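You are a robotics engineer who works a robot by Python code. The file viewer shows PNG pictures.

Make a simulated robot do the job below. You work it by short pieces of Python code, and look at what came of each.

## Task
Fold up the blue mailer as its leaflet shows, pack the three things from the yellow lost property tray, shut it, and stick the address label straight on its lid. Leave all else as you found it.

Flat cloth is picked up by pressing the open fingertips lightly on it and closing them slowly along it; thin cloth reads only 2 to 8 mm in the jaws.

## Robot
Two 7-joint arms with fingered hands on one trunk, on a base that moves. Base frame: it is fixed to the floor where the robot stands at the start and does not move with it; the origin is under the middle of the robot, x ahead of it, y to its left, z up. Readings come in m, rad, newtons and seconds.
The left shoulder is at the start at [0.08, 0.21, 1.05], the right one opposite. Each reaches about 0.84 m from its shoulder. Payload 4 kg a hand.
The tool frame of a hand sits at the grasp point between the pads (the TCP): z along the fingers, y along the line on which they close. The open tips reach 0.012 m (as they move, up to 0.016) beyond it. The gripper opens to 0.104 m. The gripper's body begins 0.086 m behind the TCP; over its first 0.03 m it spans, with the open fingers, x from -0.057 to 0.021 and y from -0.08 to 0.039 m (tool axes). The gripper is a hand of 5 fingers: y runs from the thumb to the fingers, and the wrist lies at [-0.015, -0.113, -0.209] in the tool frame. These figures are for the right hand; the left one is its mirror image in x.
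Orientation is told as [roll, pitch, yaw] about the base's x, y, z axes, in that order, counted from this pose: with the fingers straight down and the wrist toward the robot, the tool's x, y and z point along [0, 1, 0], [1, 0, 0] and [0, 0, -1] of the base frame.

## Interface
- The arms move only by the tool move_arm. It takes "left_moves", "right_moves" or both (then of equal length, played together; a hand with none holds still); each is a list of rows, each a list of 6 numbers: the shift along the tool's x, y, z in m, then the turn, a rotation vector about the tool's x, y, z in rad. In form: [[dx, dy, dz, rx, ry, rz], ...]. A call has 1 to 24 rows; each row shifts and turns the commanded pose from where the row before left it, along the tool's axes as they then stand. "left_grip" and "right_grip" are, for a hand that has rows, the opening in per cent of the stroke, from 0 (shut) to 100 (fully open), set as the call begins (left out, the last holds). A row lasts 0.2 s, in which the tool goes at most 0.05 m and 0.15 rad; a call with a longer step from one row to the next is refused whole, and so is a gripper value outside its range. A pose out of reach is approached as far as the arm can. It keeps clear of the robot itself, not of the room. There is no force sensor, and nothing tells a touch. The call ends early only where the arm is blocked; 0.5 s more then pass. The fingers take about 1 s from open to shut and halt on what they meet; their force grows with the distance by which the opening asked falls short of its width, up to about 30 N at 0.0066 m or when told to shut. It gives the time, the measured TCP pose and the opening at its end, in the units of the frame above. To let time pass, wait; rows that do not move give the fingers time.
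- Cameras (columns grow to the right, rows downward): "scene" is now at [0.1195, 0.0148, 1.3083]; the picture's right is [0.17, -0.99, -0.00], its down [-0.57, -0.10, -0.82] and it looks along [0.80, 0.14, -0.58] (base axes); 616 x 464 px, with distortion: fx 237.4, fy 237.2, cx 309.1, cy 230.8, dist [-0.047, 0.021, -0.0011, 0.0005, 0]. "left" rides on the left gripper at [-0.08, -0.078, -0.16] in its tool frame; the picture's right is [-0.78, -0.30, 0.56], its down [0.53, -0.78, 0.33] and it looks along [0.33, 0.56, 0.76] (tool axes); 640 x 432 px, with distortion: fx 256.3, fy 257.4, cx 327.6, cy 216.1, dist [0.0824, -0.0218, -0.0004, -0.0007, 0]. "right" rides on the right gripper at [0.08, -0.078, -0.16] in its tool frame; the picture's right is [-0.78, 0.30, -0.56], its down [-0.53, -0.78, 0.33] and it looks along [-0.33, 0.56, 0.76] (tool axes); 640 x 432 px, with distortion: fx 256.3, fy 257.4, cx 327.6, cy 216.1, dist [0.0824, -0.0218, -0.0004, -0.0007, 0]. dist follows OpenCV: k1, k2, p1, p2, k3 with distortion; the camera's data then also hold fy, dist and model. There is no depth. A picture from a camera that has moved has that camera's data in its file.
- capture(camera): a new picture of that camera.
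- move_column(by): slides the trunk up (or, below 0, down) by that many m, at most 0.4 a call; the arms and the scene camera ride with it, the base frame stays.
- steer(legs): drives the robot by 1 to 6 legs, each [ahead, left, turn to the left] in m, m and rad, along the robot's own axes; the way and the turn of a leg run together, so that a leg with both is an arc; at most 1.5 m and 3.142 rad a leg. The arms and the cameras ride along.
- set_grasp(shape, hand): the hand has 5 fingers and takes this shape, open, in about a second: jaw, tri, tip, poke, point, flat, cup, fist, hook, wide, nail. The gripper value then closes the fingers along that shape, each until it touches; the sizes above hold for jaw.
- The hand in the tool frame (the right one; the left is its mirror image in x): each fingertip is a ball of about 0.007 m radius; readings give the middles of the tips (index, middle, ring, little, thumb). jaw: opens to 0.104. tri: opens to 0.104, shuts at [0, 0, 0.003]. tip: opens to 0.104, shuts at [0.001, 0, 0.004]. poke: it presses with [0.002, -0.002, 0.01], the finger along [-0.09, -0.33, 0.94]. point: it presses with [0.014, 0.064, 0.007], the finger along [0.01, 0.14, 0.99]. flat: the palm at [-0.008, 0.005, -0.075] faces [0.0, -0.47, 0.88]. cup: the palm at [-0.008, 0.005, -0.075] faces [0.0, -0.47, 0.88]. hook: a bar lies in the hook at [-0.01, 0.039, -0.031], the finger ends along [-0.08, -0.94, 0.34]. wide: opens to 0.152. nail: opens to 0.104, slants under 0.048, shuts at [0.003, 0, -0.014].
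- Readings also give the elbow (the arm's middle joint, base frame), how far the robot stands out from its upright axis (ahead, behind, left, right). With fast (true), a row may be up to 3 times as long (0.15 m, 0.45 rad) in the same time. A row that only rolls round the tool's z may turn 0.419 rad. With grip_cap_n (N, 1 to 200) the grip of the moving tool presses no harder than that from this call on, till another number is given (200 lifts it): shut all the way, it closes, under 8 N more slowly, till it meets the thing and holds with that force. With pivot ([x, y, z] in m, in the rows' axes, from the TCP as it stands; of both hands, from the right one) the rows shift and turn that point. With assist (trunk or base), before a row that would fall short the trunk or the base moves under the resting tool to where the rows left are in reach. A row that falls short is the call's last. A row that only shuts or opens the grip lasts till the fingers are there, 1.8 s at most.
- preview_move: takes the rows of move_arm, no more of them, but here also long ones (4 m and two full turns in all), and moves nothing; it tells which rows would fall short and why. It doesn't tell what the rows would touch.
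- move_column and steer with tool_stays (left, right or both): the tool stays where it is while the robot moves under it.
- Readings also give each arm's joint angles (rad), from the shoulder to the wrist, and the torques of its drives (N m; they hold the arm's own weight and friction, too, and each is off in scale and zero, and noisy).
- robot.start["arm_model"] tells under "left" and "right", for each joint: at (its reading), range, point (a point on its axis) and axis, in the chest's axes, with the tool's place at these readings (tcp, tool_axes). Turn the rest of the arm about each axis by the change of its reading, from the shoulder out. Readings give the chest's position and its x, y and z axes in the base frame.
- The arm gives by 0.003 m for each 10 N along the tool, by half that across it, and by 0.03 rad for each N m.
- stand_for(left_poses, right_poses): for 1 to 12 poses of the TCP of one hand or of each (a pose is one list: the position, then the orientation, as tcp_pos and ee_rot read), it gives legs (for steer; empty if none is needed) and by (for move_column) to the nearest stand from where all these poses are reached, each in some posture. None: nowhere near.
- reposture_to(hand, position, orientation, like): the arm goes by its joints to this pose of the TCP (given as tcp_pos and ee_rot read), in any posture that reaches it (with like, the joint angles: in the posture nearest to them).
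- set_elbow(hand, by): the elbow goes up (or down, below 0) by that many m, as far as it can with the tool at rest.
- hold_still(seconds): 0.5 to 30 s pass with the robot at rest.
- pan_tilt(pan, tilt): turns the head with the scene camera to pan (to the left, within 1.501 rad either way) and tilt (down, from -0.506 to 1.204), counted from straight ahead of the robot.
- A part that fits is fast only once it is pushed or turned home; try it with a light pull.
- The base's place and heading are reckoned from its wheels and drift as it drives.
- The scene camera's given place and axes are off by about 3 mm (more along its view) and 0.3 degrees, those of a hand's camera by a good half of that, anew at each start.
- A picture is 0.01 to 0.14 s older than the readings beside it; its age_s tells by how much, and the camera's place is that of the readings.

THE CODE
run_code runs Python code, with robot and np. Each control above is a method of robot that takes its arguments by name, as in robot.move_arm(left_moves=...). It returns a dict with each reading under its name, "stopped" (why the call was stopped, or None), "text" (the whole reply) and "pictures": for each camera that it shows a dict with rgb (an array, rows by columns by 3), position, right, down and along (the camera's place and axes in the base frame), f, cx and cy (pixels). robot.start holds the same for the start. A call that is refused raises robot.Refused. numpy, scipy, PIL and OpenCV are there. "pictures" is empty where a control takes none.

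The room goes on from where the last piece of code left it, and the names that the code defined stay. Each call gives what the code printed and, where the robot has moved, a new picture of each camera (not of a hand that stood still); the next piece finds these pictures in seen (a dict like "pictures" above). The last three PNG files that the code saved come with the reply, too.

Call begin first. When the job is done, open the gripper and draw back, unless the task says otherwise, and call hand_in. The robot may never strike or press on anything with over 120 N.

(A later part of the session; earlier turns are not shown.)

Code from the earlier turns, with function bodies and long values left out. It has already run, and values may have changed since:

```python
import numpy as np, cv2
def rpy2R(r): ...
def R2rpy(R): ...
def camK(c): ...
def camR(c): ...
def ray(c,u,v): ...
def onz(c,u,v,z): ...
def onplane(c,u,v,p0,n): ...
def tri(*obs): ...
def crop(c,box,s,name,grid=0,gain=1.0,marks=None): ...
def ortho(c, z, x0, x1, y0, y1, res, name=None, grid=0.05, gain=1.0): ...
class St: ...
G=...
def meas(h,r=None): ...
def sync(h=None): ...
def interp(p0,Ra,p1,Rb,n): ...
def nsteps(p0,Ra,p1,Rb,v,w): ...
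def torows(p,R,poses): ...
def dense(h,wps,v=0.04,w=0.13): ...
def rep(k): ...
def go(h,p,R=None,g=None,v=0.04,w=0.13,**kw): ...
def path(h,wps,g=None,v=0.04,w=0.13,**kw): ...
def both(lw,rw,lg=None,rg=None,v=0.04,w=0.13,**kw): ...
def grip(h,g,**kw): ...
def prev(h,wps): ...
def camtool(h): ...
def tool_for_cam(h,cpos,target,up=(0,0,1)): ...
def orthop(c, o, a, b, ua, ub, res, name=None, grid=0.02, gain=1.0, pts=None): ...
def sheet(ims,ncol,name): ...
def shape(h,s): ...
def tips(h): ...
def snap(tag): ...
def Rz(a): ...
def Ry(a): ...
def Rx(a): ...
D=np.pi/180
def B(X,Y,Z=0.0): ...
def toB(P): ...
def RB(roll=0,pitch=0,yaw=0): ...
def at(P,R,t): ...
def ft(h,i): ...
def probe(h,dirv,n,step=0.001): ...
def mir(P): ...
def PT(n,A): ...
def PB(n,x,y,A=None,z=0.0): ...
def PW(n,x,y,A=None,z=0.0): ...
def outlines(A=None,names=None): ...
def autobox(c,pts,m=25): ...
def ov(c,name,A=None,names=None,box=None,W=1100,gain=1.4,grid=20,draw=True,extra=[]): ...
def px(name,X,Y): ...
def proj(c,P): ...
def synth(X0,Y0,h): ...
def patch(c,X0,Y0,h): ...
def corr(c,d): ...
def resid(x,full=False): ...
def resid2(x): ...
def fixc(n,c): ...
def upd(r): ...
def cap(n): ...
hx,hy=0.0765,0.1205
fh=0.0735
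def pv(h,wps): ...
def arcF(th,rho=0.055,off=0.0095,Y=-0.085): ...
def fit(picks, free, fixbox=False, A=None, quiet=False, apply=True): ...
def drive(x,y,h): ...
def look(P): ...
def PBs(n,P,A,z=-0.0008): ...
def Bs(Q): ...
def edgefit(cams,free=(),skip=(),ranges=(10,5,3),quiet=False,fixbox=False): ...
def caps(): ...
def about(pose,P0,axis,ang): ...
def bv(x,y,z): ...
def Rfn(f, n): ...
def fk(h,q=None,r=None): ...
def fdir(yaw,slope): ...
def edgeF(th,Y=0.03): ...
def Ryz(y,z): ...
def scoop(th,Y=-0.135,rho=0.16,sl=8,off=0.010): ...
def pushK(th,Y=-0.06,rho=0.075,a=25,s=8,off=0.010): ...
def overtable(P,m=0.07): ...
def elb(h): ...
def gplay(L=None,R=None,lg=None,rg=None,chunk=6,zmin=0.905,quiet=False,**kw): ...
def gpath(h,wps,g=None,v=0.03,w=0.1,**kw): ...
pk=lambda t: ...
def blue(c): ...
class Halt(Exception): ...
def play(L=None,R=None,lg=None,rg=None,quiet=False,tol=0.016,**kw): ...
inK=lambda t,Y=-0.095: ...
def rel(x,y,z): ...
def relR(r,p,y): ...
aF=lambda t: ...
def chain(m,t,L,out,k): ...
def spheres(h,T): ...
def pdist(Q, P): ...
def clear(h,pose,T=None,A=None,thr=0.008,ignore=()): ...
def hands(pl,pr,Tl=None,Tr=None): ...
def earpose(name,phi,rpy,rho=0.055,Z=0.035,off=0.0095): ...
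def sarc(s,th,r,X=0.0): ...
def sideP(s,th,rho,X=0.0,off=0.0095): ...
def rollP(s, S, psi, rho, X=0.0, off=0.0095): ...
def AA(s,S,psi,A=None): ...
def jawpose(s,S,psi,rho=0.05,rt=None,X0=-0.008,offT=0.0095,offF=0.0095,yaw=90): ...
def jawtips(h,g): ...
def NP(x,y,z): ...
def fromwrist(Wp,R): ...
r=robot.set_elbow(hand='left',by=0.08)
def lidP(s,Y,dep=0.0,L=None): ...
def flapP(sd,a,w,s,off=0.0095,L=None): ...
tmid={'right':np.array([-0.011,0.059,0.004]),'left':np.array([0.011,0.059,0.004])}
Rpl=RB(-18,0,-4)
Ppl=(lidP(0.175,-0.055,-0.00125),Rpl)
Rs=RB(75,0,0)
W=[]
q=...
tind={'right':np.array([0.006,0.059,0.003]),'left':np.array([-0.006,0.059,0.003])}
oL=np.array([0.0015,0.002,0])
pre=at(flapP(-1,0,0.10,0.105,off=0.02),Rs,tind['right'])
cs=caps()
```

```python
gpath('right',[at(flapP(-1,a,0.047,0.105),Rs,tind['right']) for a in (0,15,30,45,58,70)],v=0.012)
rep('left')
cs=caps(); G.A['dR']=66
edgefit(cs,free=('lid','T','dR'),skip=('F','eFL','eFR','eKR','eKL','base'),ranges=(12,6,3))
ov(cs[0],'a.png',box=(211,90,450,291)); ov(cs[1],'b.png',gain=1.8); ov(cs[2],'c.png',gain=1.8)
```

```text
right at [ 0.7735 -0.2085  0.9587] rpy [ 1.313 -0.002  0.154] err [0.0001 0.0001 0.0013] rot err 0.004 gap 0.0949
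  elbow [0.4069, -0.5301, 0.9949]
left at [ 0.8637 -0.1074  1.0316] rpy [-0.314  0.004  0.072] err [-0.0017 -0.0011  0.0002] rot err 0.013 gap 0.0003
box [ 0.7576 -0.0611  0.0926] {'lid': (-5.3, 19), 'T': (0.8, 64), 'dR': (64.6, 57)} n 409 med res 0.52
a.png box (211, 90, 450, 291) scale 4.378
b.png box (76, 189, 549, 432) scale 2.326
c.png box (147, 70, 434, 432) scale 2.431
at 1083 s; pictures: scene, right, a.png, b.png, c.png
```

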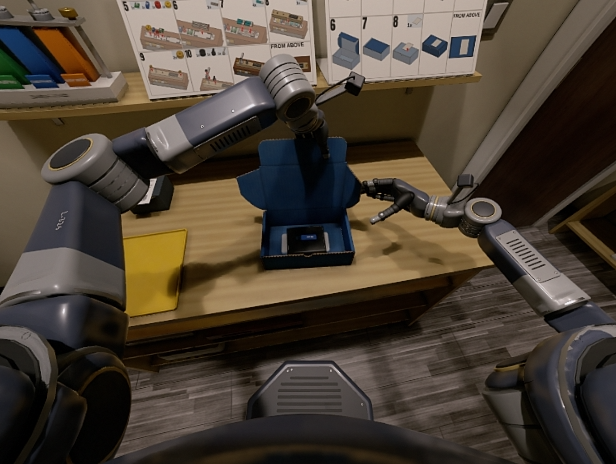

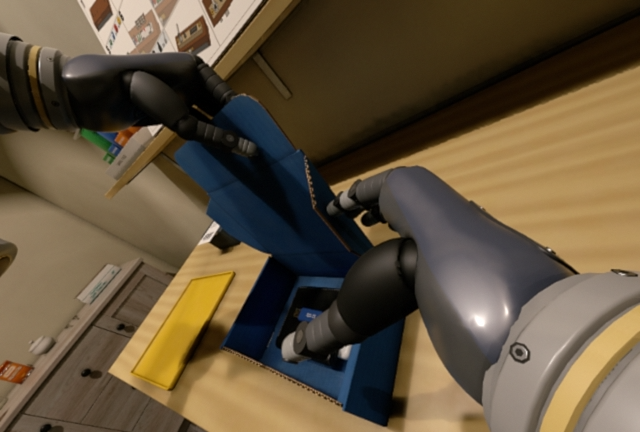

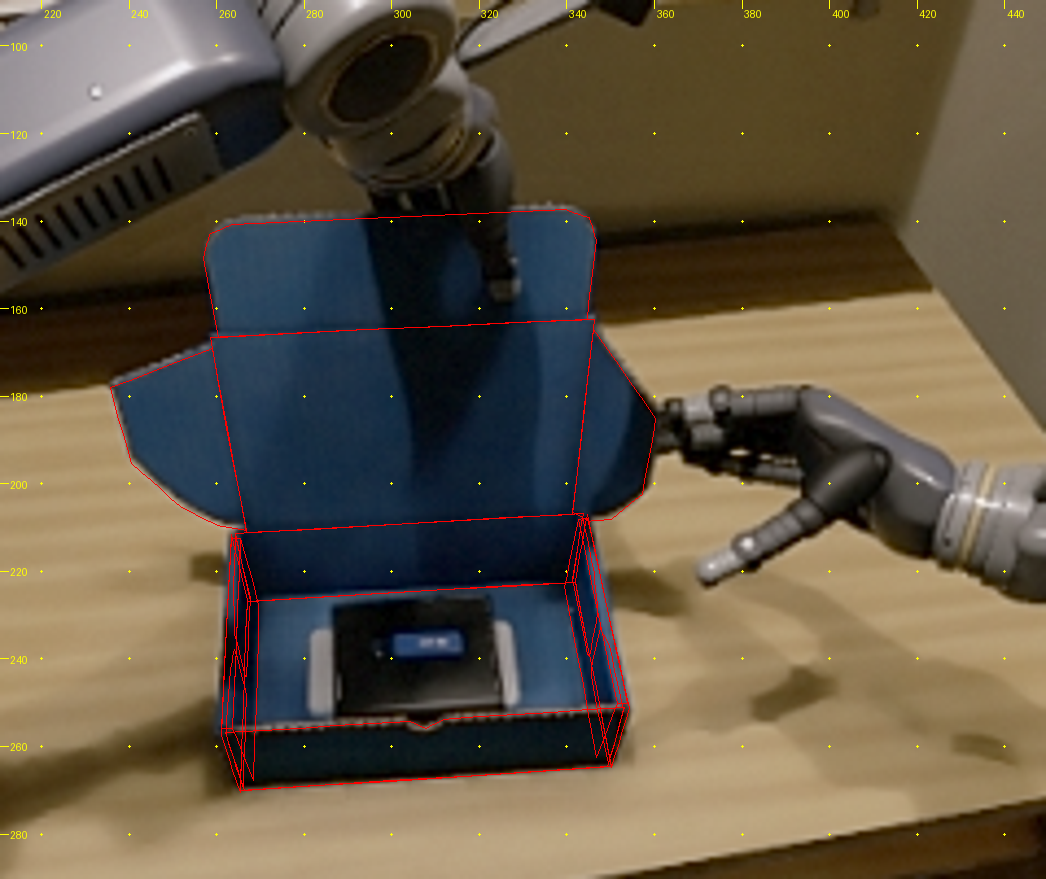

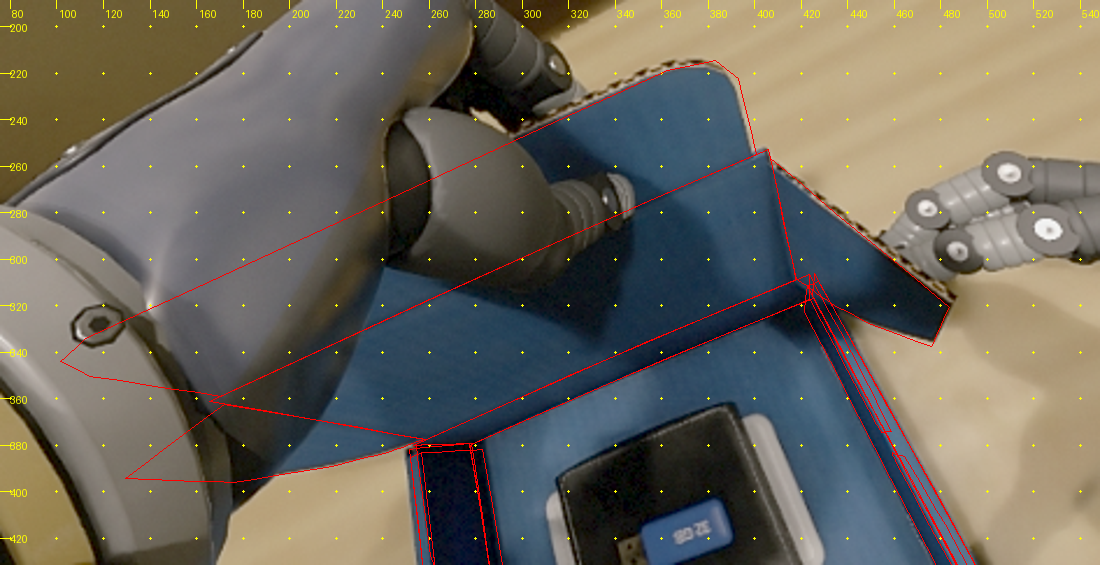

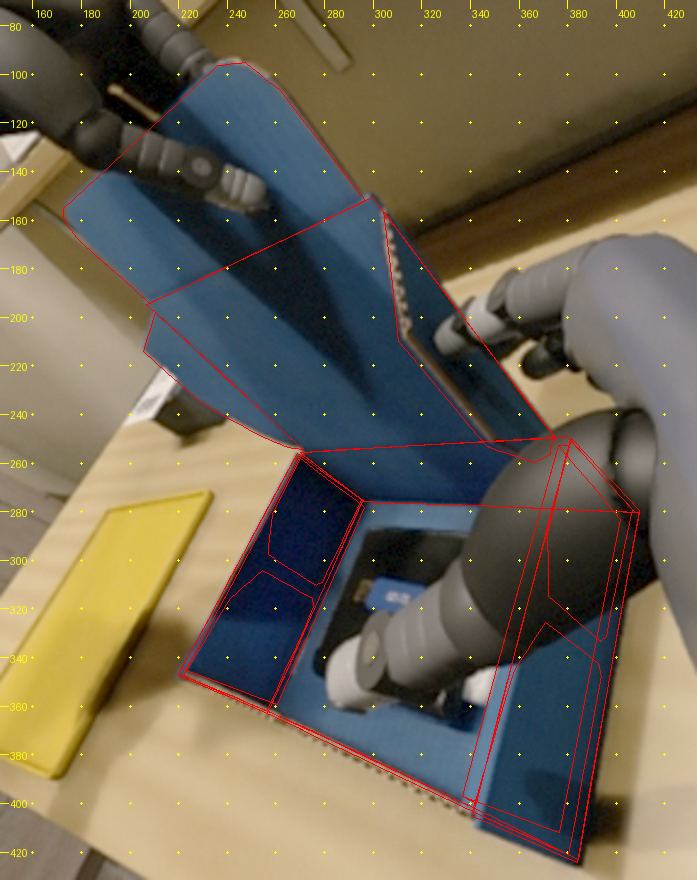

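```python
Rs=RB(75,0,0)
gpath('right',[at(flapP(-1,a,0.048,0.105),Rs,tind['right']) for a in (72,85,97,108)],v=0.012)
cs=caps(); G.A['dR']=102
edgefit(cs,free=('lid','T','dR'),skip=('F','eFL','eFR','eKR','eKL','base'),ranges=(12,6,3))
gpath('right',[at(flapP(-1,a,0.048,0.105),Rs,tind['right']) for a in (116,125)],v=0.012)
cs=caps(); G.A['dR']=120
edgefit(cs,free=('lid','T','dR'),skip=('F','eFL','eFR','eKR','eKL','base'),ranges=(12,6,3))
ov(cs[0],'a.png',box=(211,90,450,291)); ov(cs[1],'b.png',gain=1.8); ov(cs[2],'c.png',gain=1.8)
```

```text
right at [ 0.7501 -0.1699  0.9638] rpy [1.315 0.005 0.095] err [-0.0013  0.0014  0.0023] rot err 0.008 gap 0.095
  elbow [0.3969, -0.5384, 0.9984]
box [ 0.7642 -0.0611  0.1138] {'lid': (-3.5, 47), 'T': (1.5, 63), 'dR': (107.2, 58)} n 415 med res 0.68
right at [ 0.7587 -0.1548  0.9607] rpy [1.315 0.005 0.097] err [-0.0001  0.0015  0.0007] rot err 0.009 gap 0.0948
  elbow [0.4095, -0.5389, 1.0023]
box [ 0.7699 -0.0648  0.1451] {'lid': (-1.3, 37), 'T': (2.2, 63), 'dR': (112.0, 34)} n 384 med res 0.57
a.png box (211, 90, 450, 291) scale 4.378
b.png box (72, 190, 543, 432) scale 2.335
c.png box (156, 34, 484, 432) scale 2.211
at 1090 s; pictures: scene, right, a.png, b.png, c.png
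```

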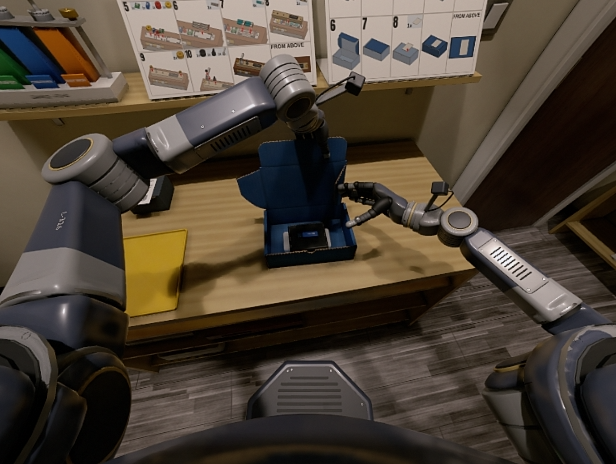

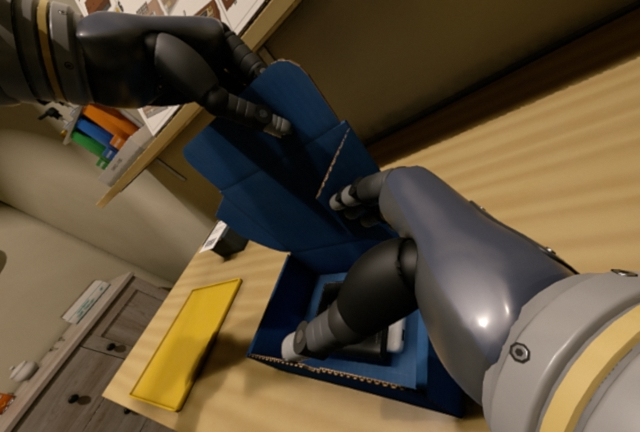

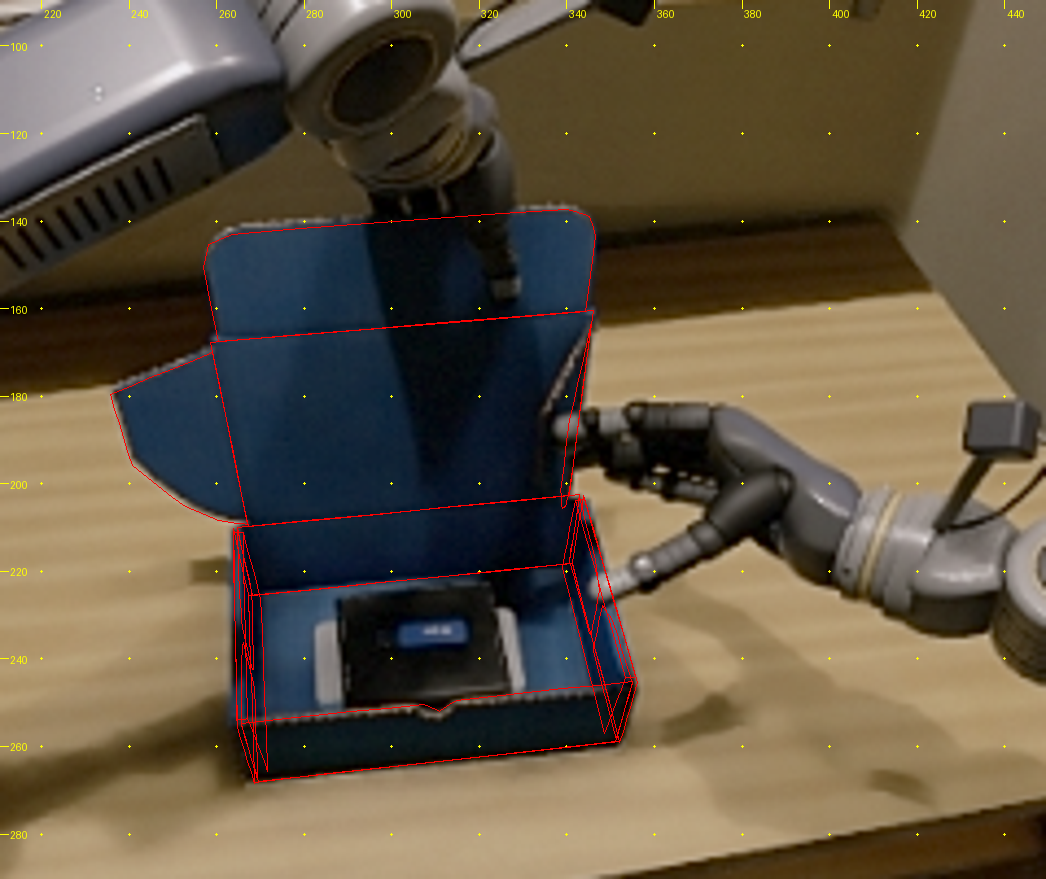

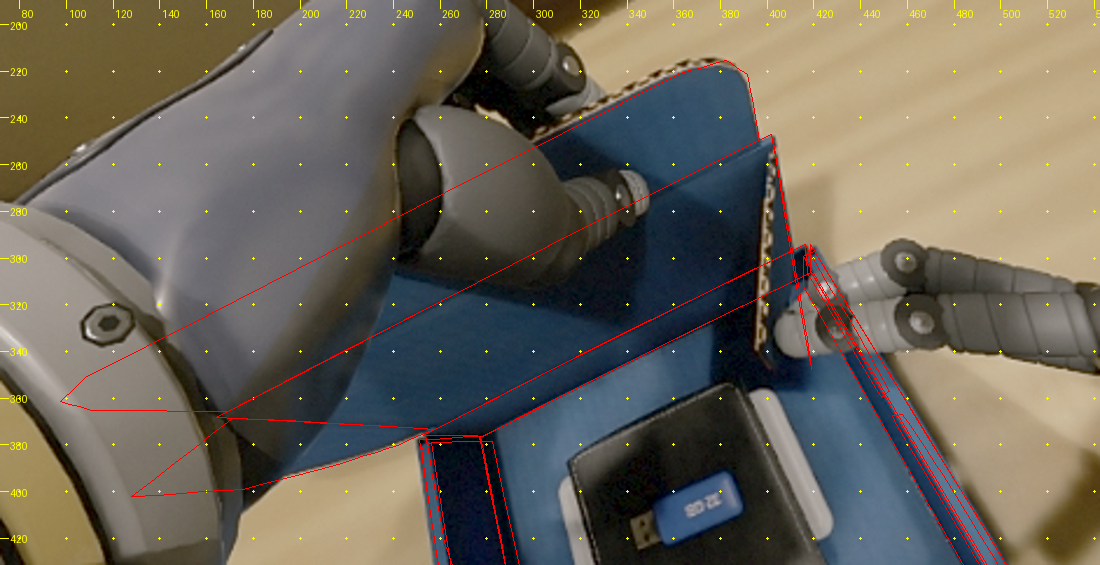

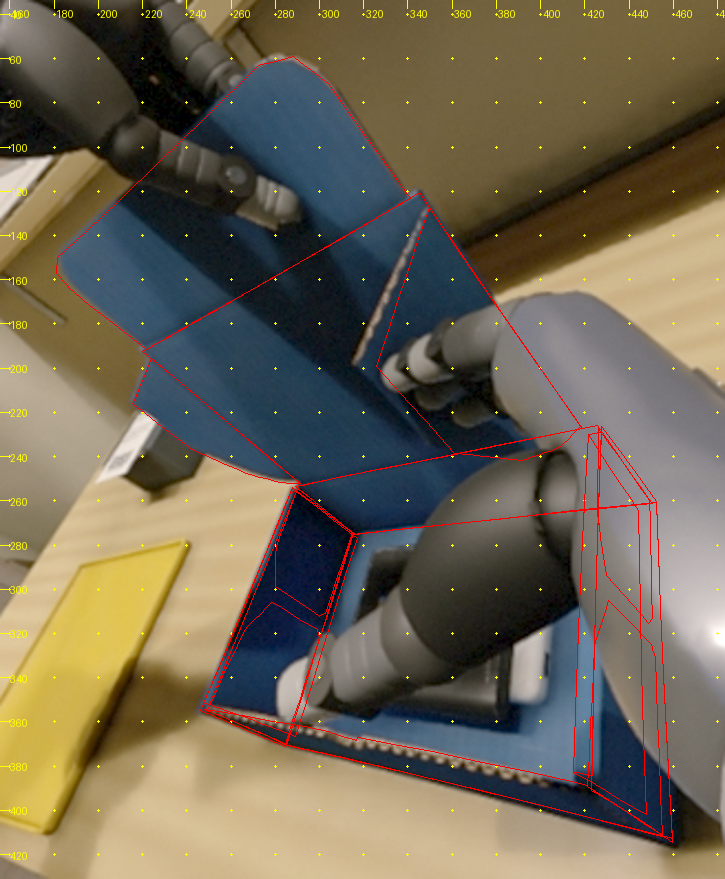

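```python
robot.hold_still(seconds=6)
gpath('right',[at(flapP(-1,a,0.05,0.105,off=o_),Rs,tind['right']) for a,o_ in ((108,0.0095),(90,0.012),(85,0.035))],v=0.015)
cs=caps(); G.A['dR']=94
edgefit(cs,free=('lid','T','dR'),skip=('F','eFL','eFR','eKR','eKL','base'),ranges=(10,6,3))
ov(cs[0],'a.png',box=(280,130,400,260)); ov(cs[1],'b.png',gain=1.8,box=(340,220,520,400)); ov(cs[2],'c.png',gain=1.8)
```

```text
right at [ 0.7681 -0.2173  0.9584] rpy [1.315 0.004 0.099] err [-0.0016  0.0002 -0.0002] rot err 0.010 gap 0.0956
  elbow [0.3901, -0.5348, 0.9933]
box [ 0.771  -0.0669  0.1669] {'lid': (-0.4, 26), 'T': (1.4, 63), 'dR': (99.5, 42)} n 415 med res 0.52
a.png box (280, 130, 400, 260) scale 6.769
b.png box (340, 220, 520, 400) scale 4.889
c.png box (132, 74, 428, 419) scale 2.551
at 1100 s; pictures: scene, right, a.png, b.png, c.png
```

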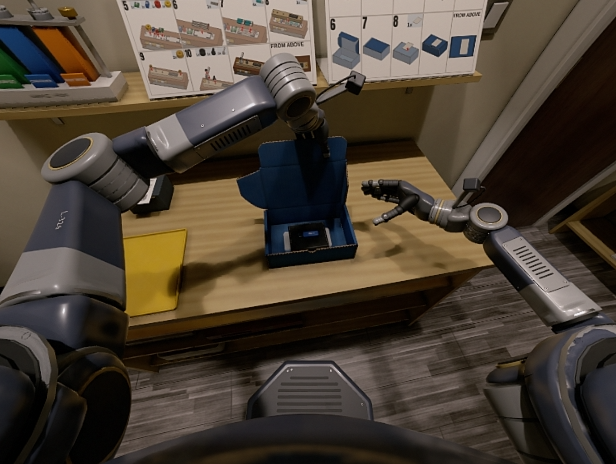

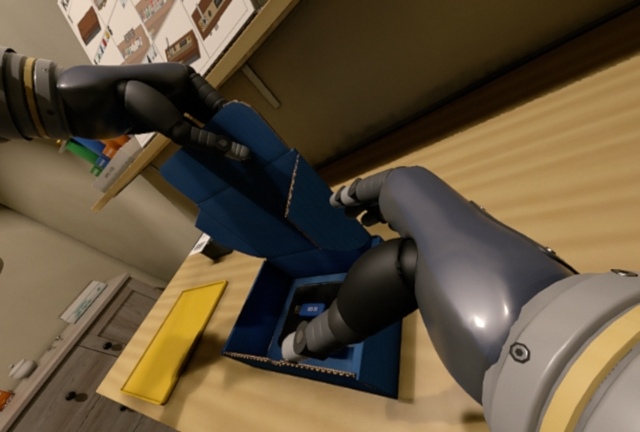

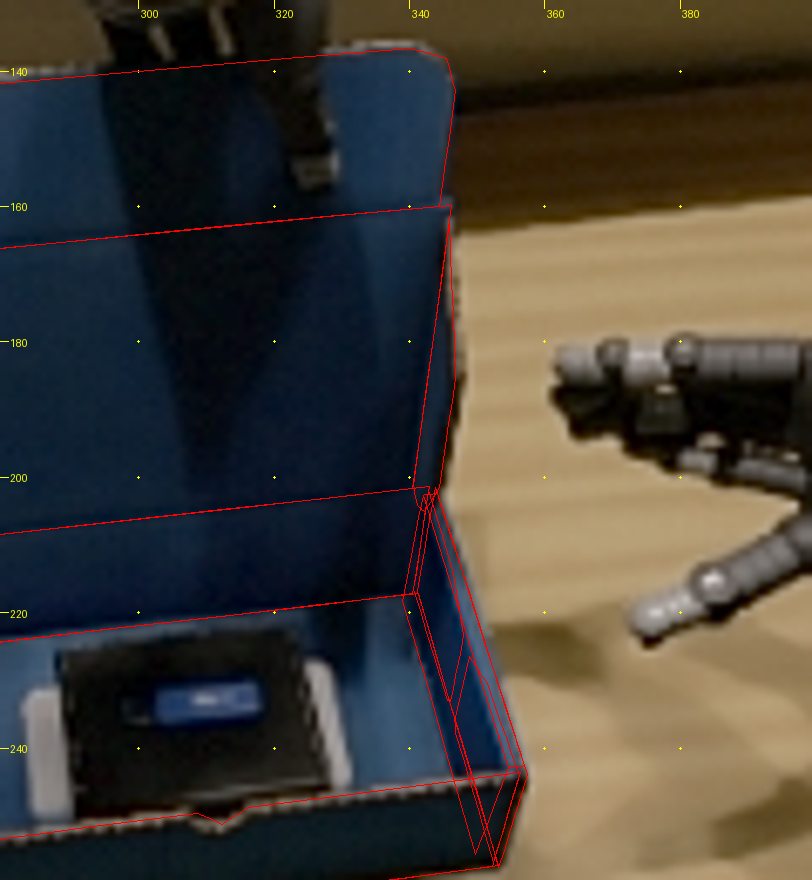

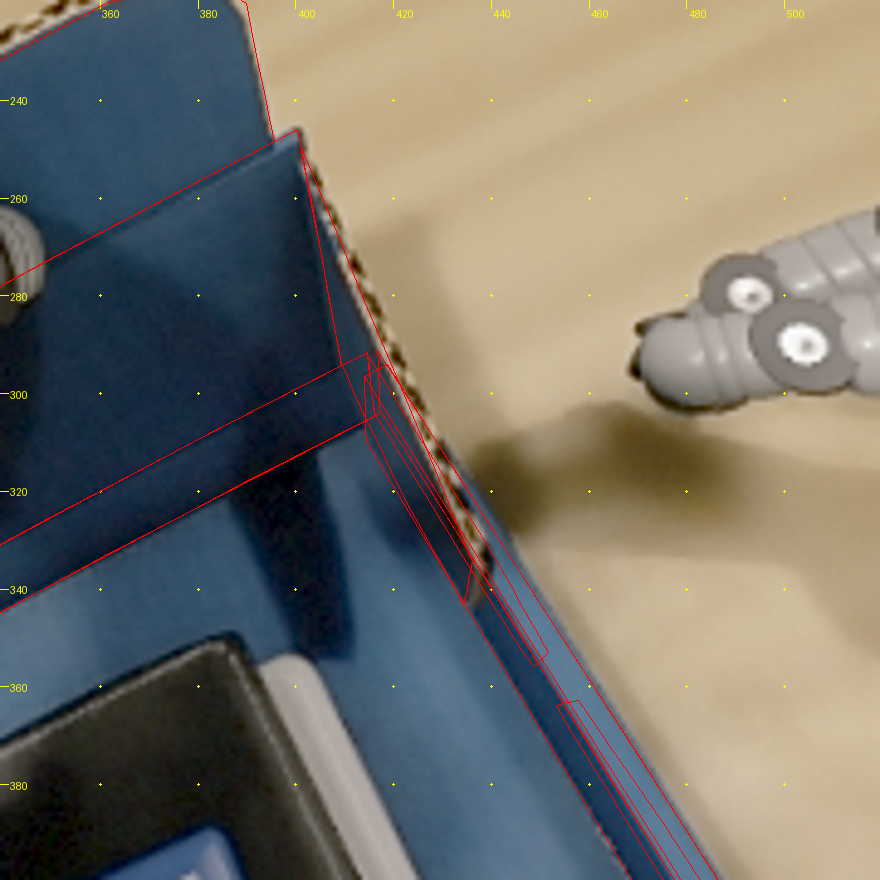

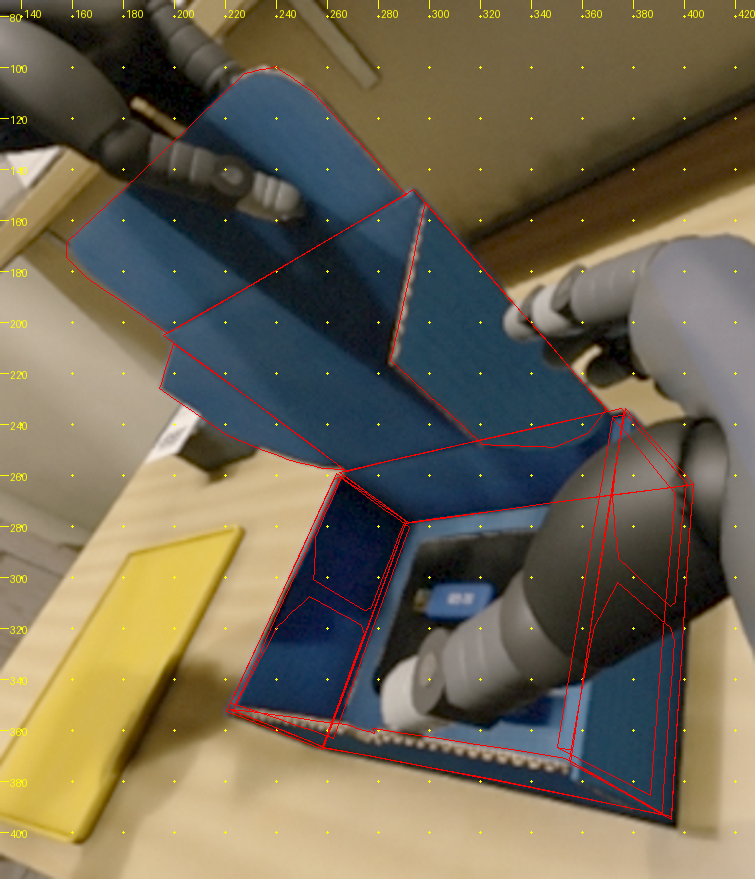

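```python
grip('left',35)
pl_,Rl_=G.cmd['left']
Rsl=RB(-75,0,0)
gpath('left',[(pl_+np.array([0,0,0.085]),Rl_),(B(0.04,0.12,0.345),RB(-35,0,0)),(B(0.02,0.25,0.30),RB(-60,0,0))],v=0.035)
cs=caps(); edgefit(cs,free=('lid','T','dR'),skip=('F','eFL','eFR','eKR','eKL','base'),ranges=(8,5,3))
Rpr=RB(18,0,4); Ppr=(lidP(0.175,0.055,-0.00125),Rpr)
w=[(B(0.0,-0.22,0.28),RB(55,0,0)),(B(0.05,-0.12,0.345),RB(30,0,2)),(lidP(0.27,0.0,0.01),Rpr),(lidP(0.26,0.055,0),Rpr)]
print(pv('right',w+[Ppr]))
for q in w+[Ppr]: print(clear('right',q,T=jawtips('right',35),thr=0.015),hands(G.cmd['left'],q))
prel=at(flapP(1,0,0.10,0.105,off=0.02),Rsl,tind['left'])
print(pv('left',[prel]+[at(flapP(1,a,0.047,0.105),Rsl,tind['left']) for a in (0,40,80,122)]))
```

```text
left at [ 0.8643 -0.107   1.0329] rpy [-0.314  0.003  0.082] err [-0.0011 -0.0007  0.0015] rot err 0.004 gap 0.0324
left at [0.7475 0.184  1.0828] rpy [-1.049  0.     0.168] err [-0.0017  0.0011 -0.0002] rot err 0.002 gap 0.0323
  elbow [0.3797, 0.3708, 0.9749]
box [ 0.7713 -0.0678  0.1606] {'lid': (-0.3, 27), 'T': (2.8, 102), 'dR': (99.2, 52)} n 514 med res 0.41
every row is in reach
[] indextip/indextip 444
[] indextip/indextip 348
[] indextip/thumbtip 238
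[] indextip/thumbtip 181
[] indextip/thumb1 183
every row is in reach
at 1116 s; pictures: scene, left
```

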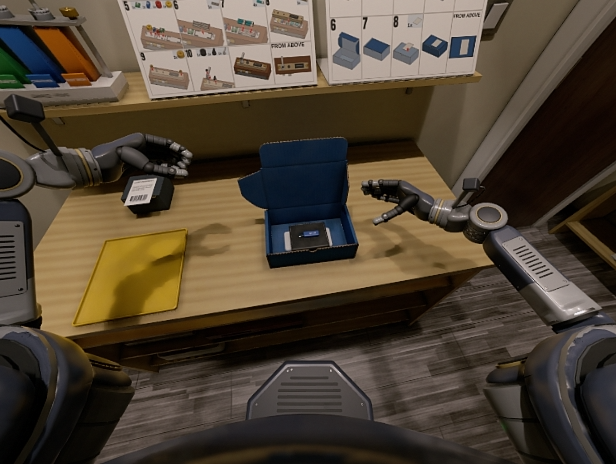

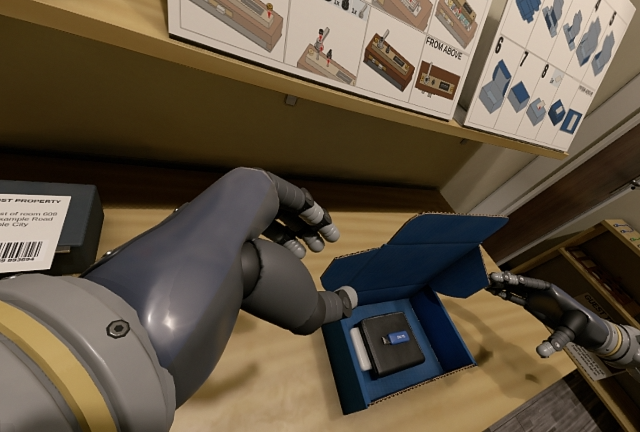

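```python
gpath('right',w,g=35,v=0.04)
go('right',Ppr[0]+np.array([0.001,0,0]),Rpr,v=0.02)
grip('right',0,grip_cap_n=25)
print(np.round([toB(t) for t in tips('right')],4).tolist())
cs=caps(); edgefit(cs,free=('lid','T','dR'),skip=('F','eFL','eFR','eKR','eKL','base'),ranges=(8,5,3))
Rsl=RB(-75,0,0)
prel=at(flapP(1,0,0.10,0.105,off=0.022),Rsl,tind['left'])
gpath('left',[prel],g=100,v=0.035)
gpath('left',[at(flapP(1,0,0.047,0.105,off=0.018),Rsl,tind['left'])],v=0.02)
print(np.round([toB(t) for t in tips('left')],4).tolist())
cs=caps(); ov(cs[1],'b.png',gain=1.8)
gpath('left',[at(flapP(1,a,0.047,0.105),Rsl,tind['left']) for a in (0,15,30,45,58,70)],v=0.012)
cs=caps(); G.A['dL']=66
edgefit(cs,free=('lid','T','dL'),skip=('F','eFL','eFR','eKR','eKL','base'),ranges=(14,8,4,3))
ov(cs[0],'a.png',box=(180,90,420,291)); ov(cs[2],'c.png',gain=1.8)
```

```text
right at [0.8446 0.0027 1.1157] rpy [0.318 0.002 0.239] err [-0.0034  0.0024 -0.0006] rot err 0.010 gap 0.0364
  elbow [0.6353, -0.3608, 1.2089]
right at [0.8447 0.0029 1.0315] rpy [0.318 0.002 0.239] err [-0.0029  0.0028  0.0002] rot err 0.010 gap 0.0364
right at [0.8449 0.0029 1.0314] rpy [0.318 0.001 0.24 ] err [-0.0027  0.0028  0.0001] rot err 0.010 gap 0.0
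[[0.0902, 0.0652, 0.2473], [0.0899, 0.0493, 0.2411], [0.0899, 0.0318, 0.2391], [0.0904, 0.0126, 0.2467], [0.0771, 0.0586, 0.2473]]
box [ 0.7712 -0.0673  0.1603] {'lid': (0.7, 12), 'T': (1.0, 58), 'dR': (98.7, 45)} n 395 med res 0.49
left at [0.7777 0.1515 0.957 ] rpy [-1.307  0.001  0.157] err [-0.0015 -0.0002  0.0009] rot err 0.004 gap 0.0975
  elbow [0.3609, 0.277, 0.8823]
left at [0.7822 0.0975 0.9567] rpy [-1.307  0.001  0.157] err [-0.0015 -0.0012  0.0005] rot err 0.004 gap 0.0976
  elbow [0.3628, 0.2634, 0.8777]
[[0.0955, 0.1568, 0.1785], [0.0959, 0.1596, 0.1621], [0.0966, 0.1671, 0.1467], [0.0947, 0.1902, 0.1373], [-0.0217, 0.1585, 0.1745]]
b.png box (237, 123, 556, 432) scale 2.848
left at [0.7283 0.0684 0.9576] rpy [-1.309  0.     0.165] err [-0.0008  0.0008  0.0006] rot err 0.005 gap 0.0983
  elbow [0.3258, 0.1858, 0.853]
box [ 0.7619 -0.0747  0.2052] {'lid': (-4.0, 18), 'T': (1.9, 65), 'dL': (61.1, 55)} n 416 med res 0.52
a.png box (180, 90, 420, 291) scale 4.378
c.png box (108, 186, 581, 432) scale 2.326
at 1135 s; pictures: scene, right, left, b.png, a.png, c.png
```

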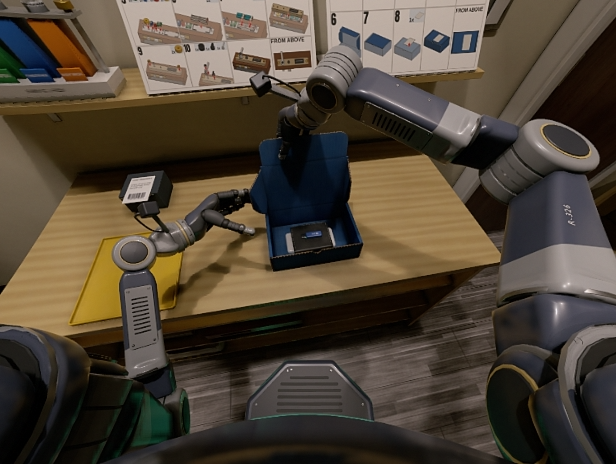

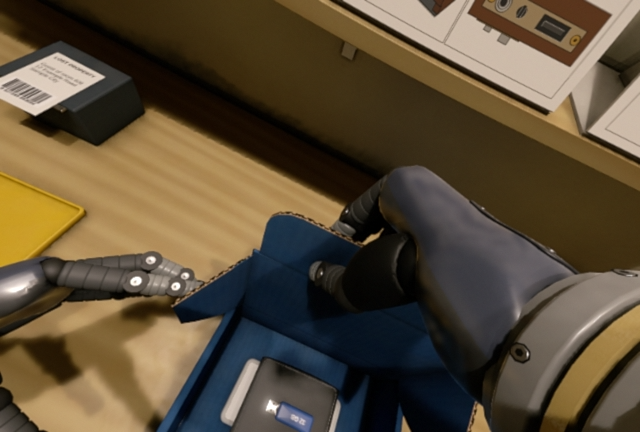

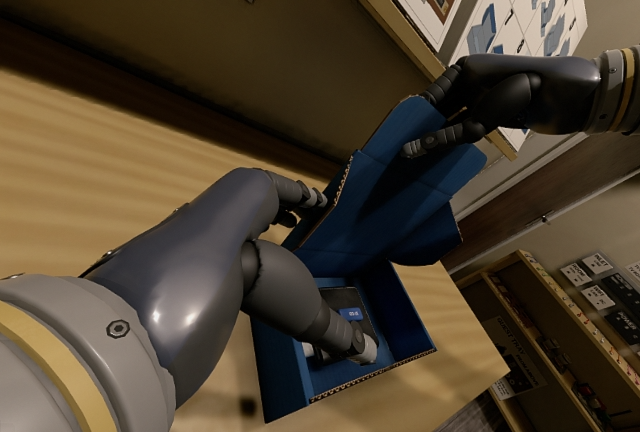

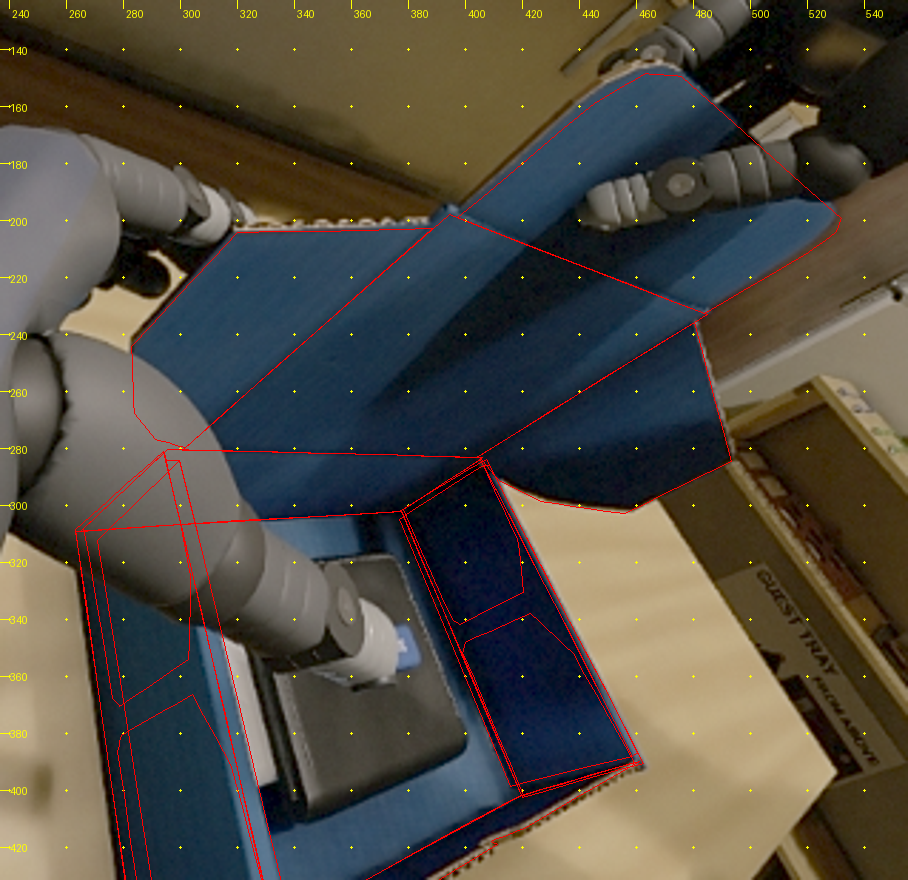

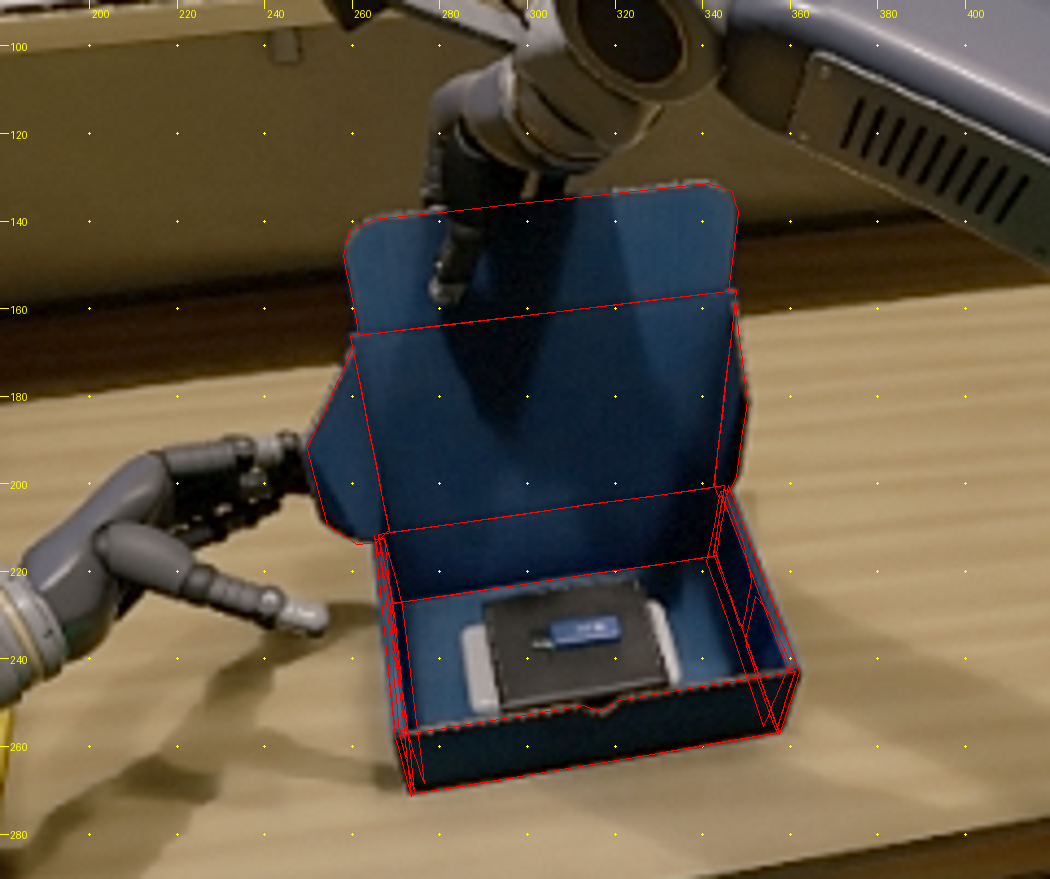

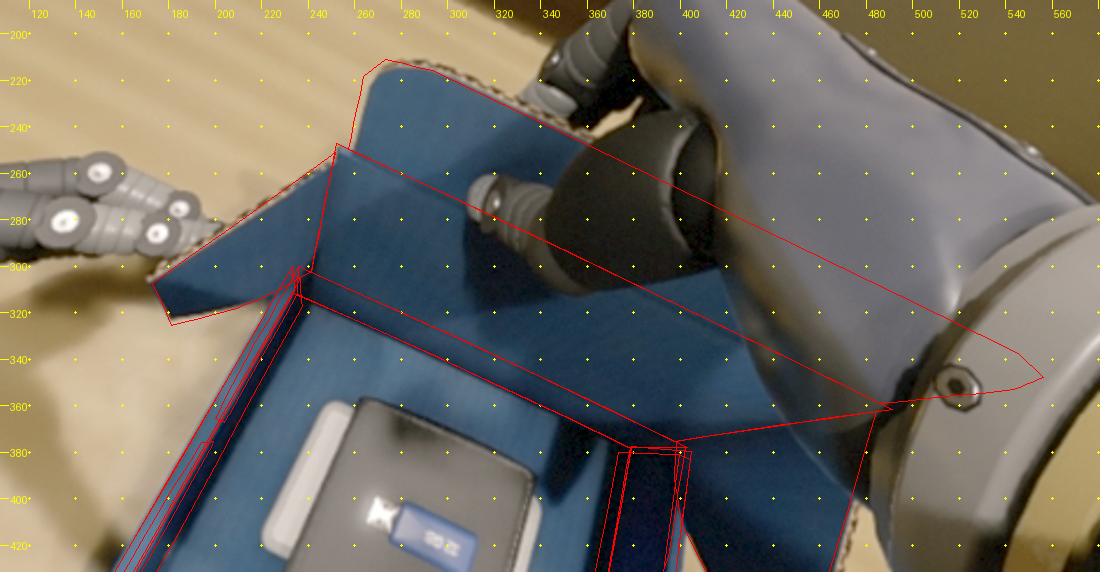

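```python
r=robot.set_elbow(hand='left',by=0.06); upd(r); print(G.last['left_elbow'])
Rsl=RB(-75,0,0)
gpath('left',[at(flapP(1,a,0.048,0.105),Rsl,tind['left']) for a in (72,85,97,108)],v=0.012)
cs=caps(); G.A['dL']=104
edgefit(cs,free=('lid','T','dL'),skip=('F','eFL','eFR','eKR','eKL','base'),ranges=(12,6,3))
gpath('left',[at(flapP(1,a,0.048,0.105),Rsl,tind['left']) for a in (116,124)],v=0.012)
cs=caps(); G.A['dL']=121
edgefit(cs,free=('lid','T'),skip=('F','eFL','eFR','eKR','eKL','base','dL'),ranges=(12,6,3))
ov(cs[2],'a.png',gain=1.8,box=(130,200,370,420))
robot.hold_still(seconds=6)
gpath('left',[at(flapP(1,a,0.05,0.105,off=o_),Rsl,tind['left']) for a,o_ in ((108,0.0095),(90,0.012),(85,0.035))],v=0.015)
cs=caps(); G.A['dL']=96
edgefit(cs,free=('lid','T','dL','dR'),skip=('F','eFL','eFR','eKR','eKL','base'),ranges=(10,6,3))
ov(cs[2],'b.png',gain=1.8,box=(130,200,370,420)); ov(cs[0],'c.png')
```

```text
[0.2965, 0.3162, 0.911]
left at [0.7203 0.0283 0.9627] rpy [-1.31   0.007  0.205] err [-0.0009 -0.      0.0021] rot err 0.007 gap 0.0949
  elbow [0.3015, 0.306, 0.9066]
box [ 0.7624 -0.0724  0.1767] {'lid': (-4.4, 33), 'T': (4.2, 66), 'dL': (111.7, 30)} n 351 med res 0.43
left at [0.73   0.0178 0.961 ] rpy [-1.312  0.006  0.209] err [-0.0013 -0.0001  0.0005] rot err 0.008 gap 0.0984
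  elbow [0.3165, 0.3076, 0.9026]
box [ 0.7622 -0.067   0.1234] {'lid': (-3.4, 39), 'T': (5.8, 66)} n 310 med res 0.51
a.png box (130, 200, 370, 420) scale 4.000
left at [0.725  0.0771 0.959 ] rpy [-1.31   0.008  0.205] err [-0.0006 -0.0018 -0.0011] rot err 0.008 gap 0.0953
  elbow [0.2864, 0.3207, 0.9153]
box [ 0.7648 -0.0657  0.1278] {'lid': (-1.4, 42), 'T': (2.2, 65), 'dL': (99.9, 55), 'dR': (99.3, 49)} n 411 med res 0.55
b.png box (130, 200, 370, 420) scale 4.000
c.png box (232, 109, 382, 292) scale 4.809
at 1150 s; pictures: scene, left, a.png, b.png, c.png
```

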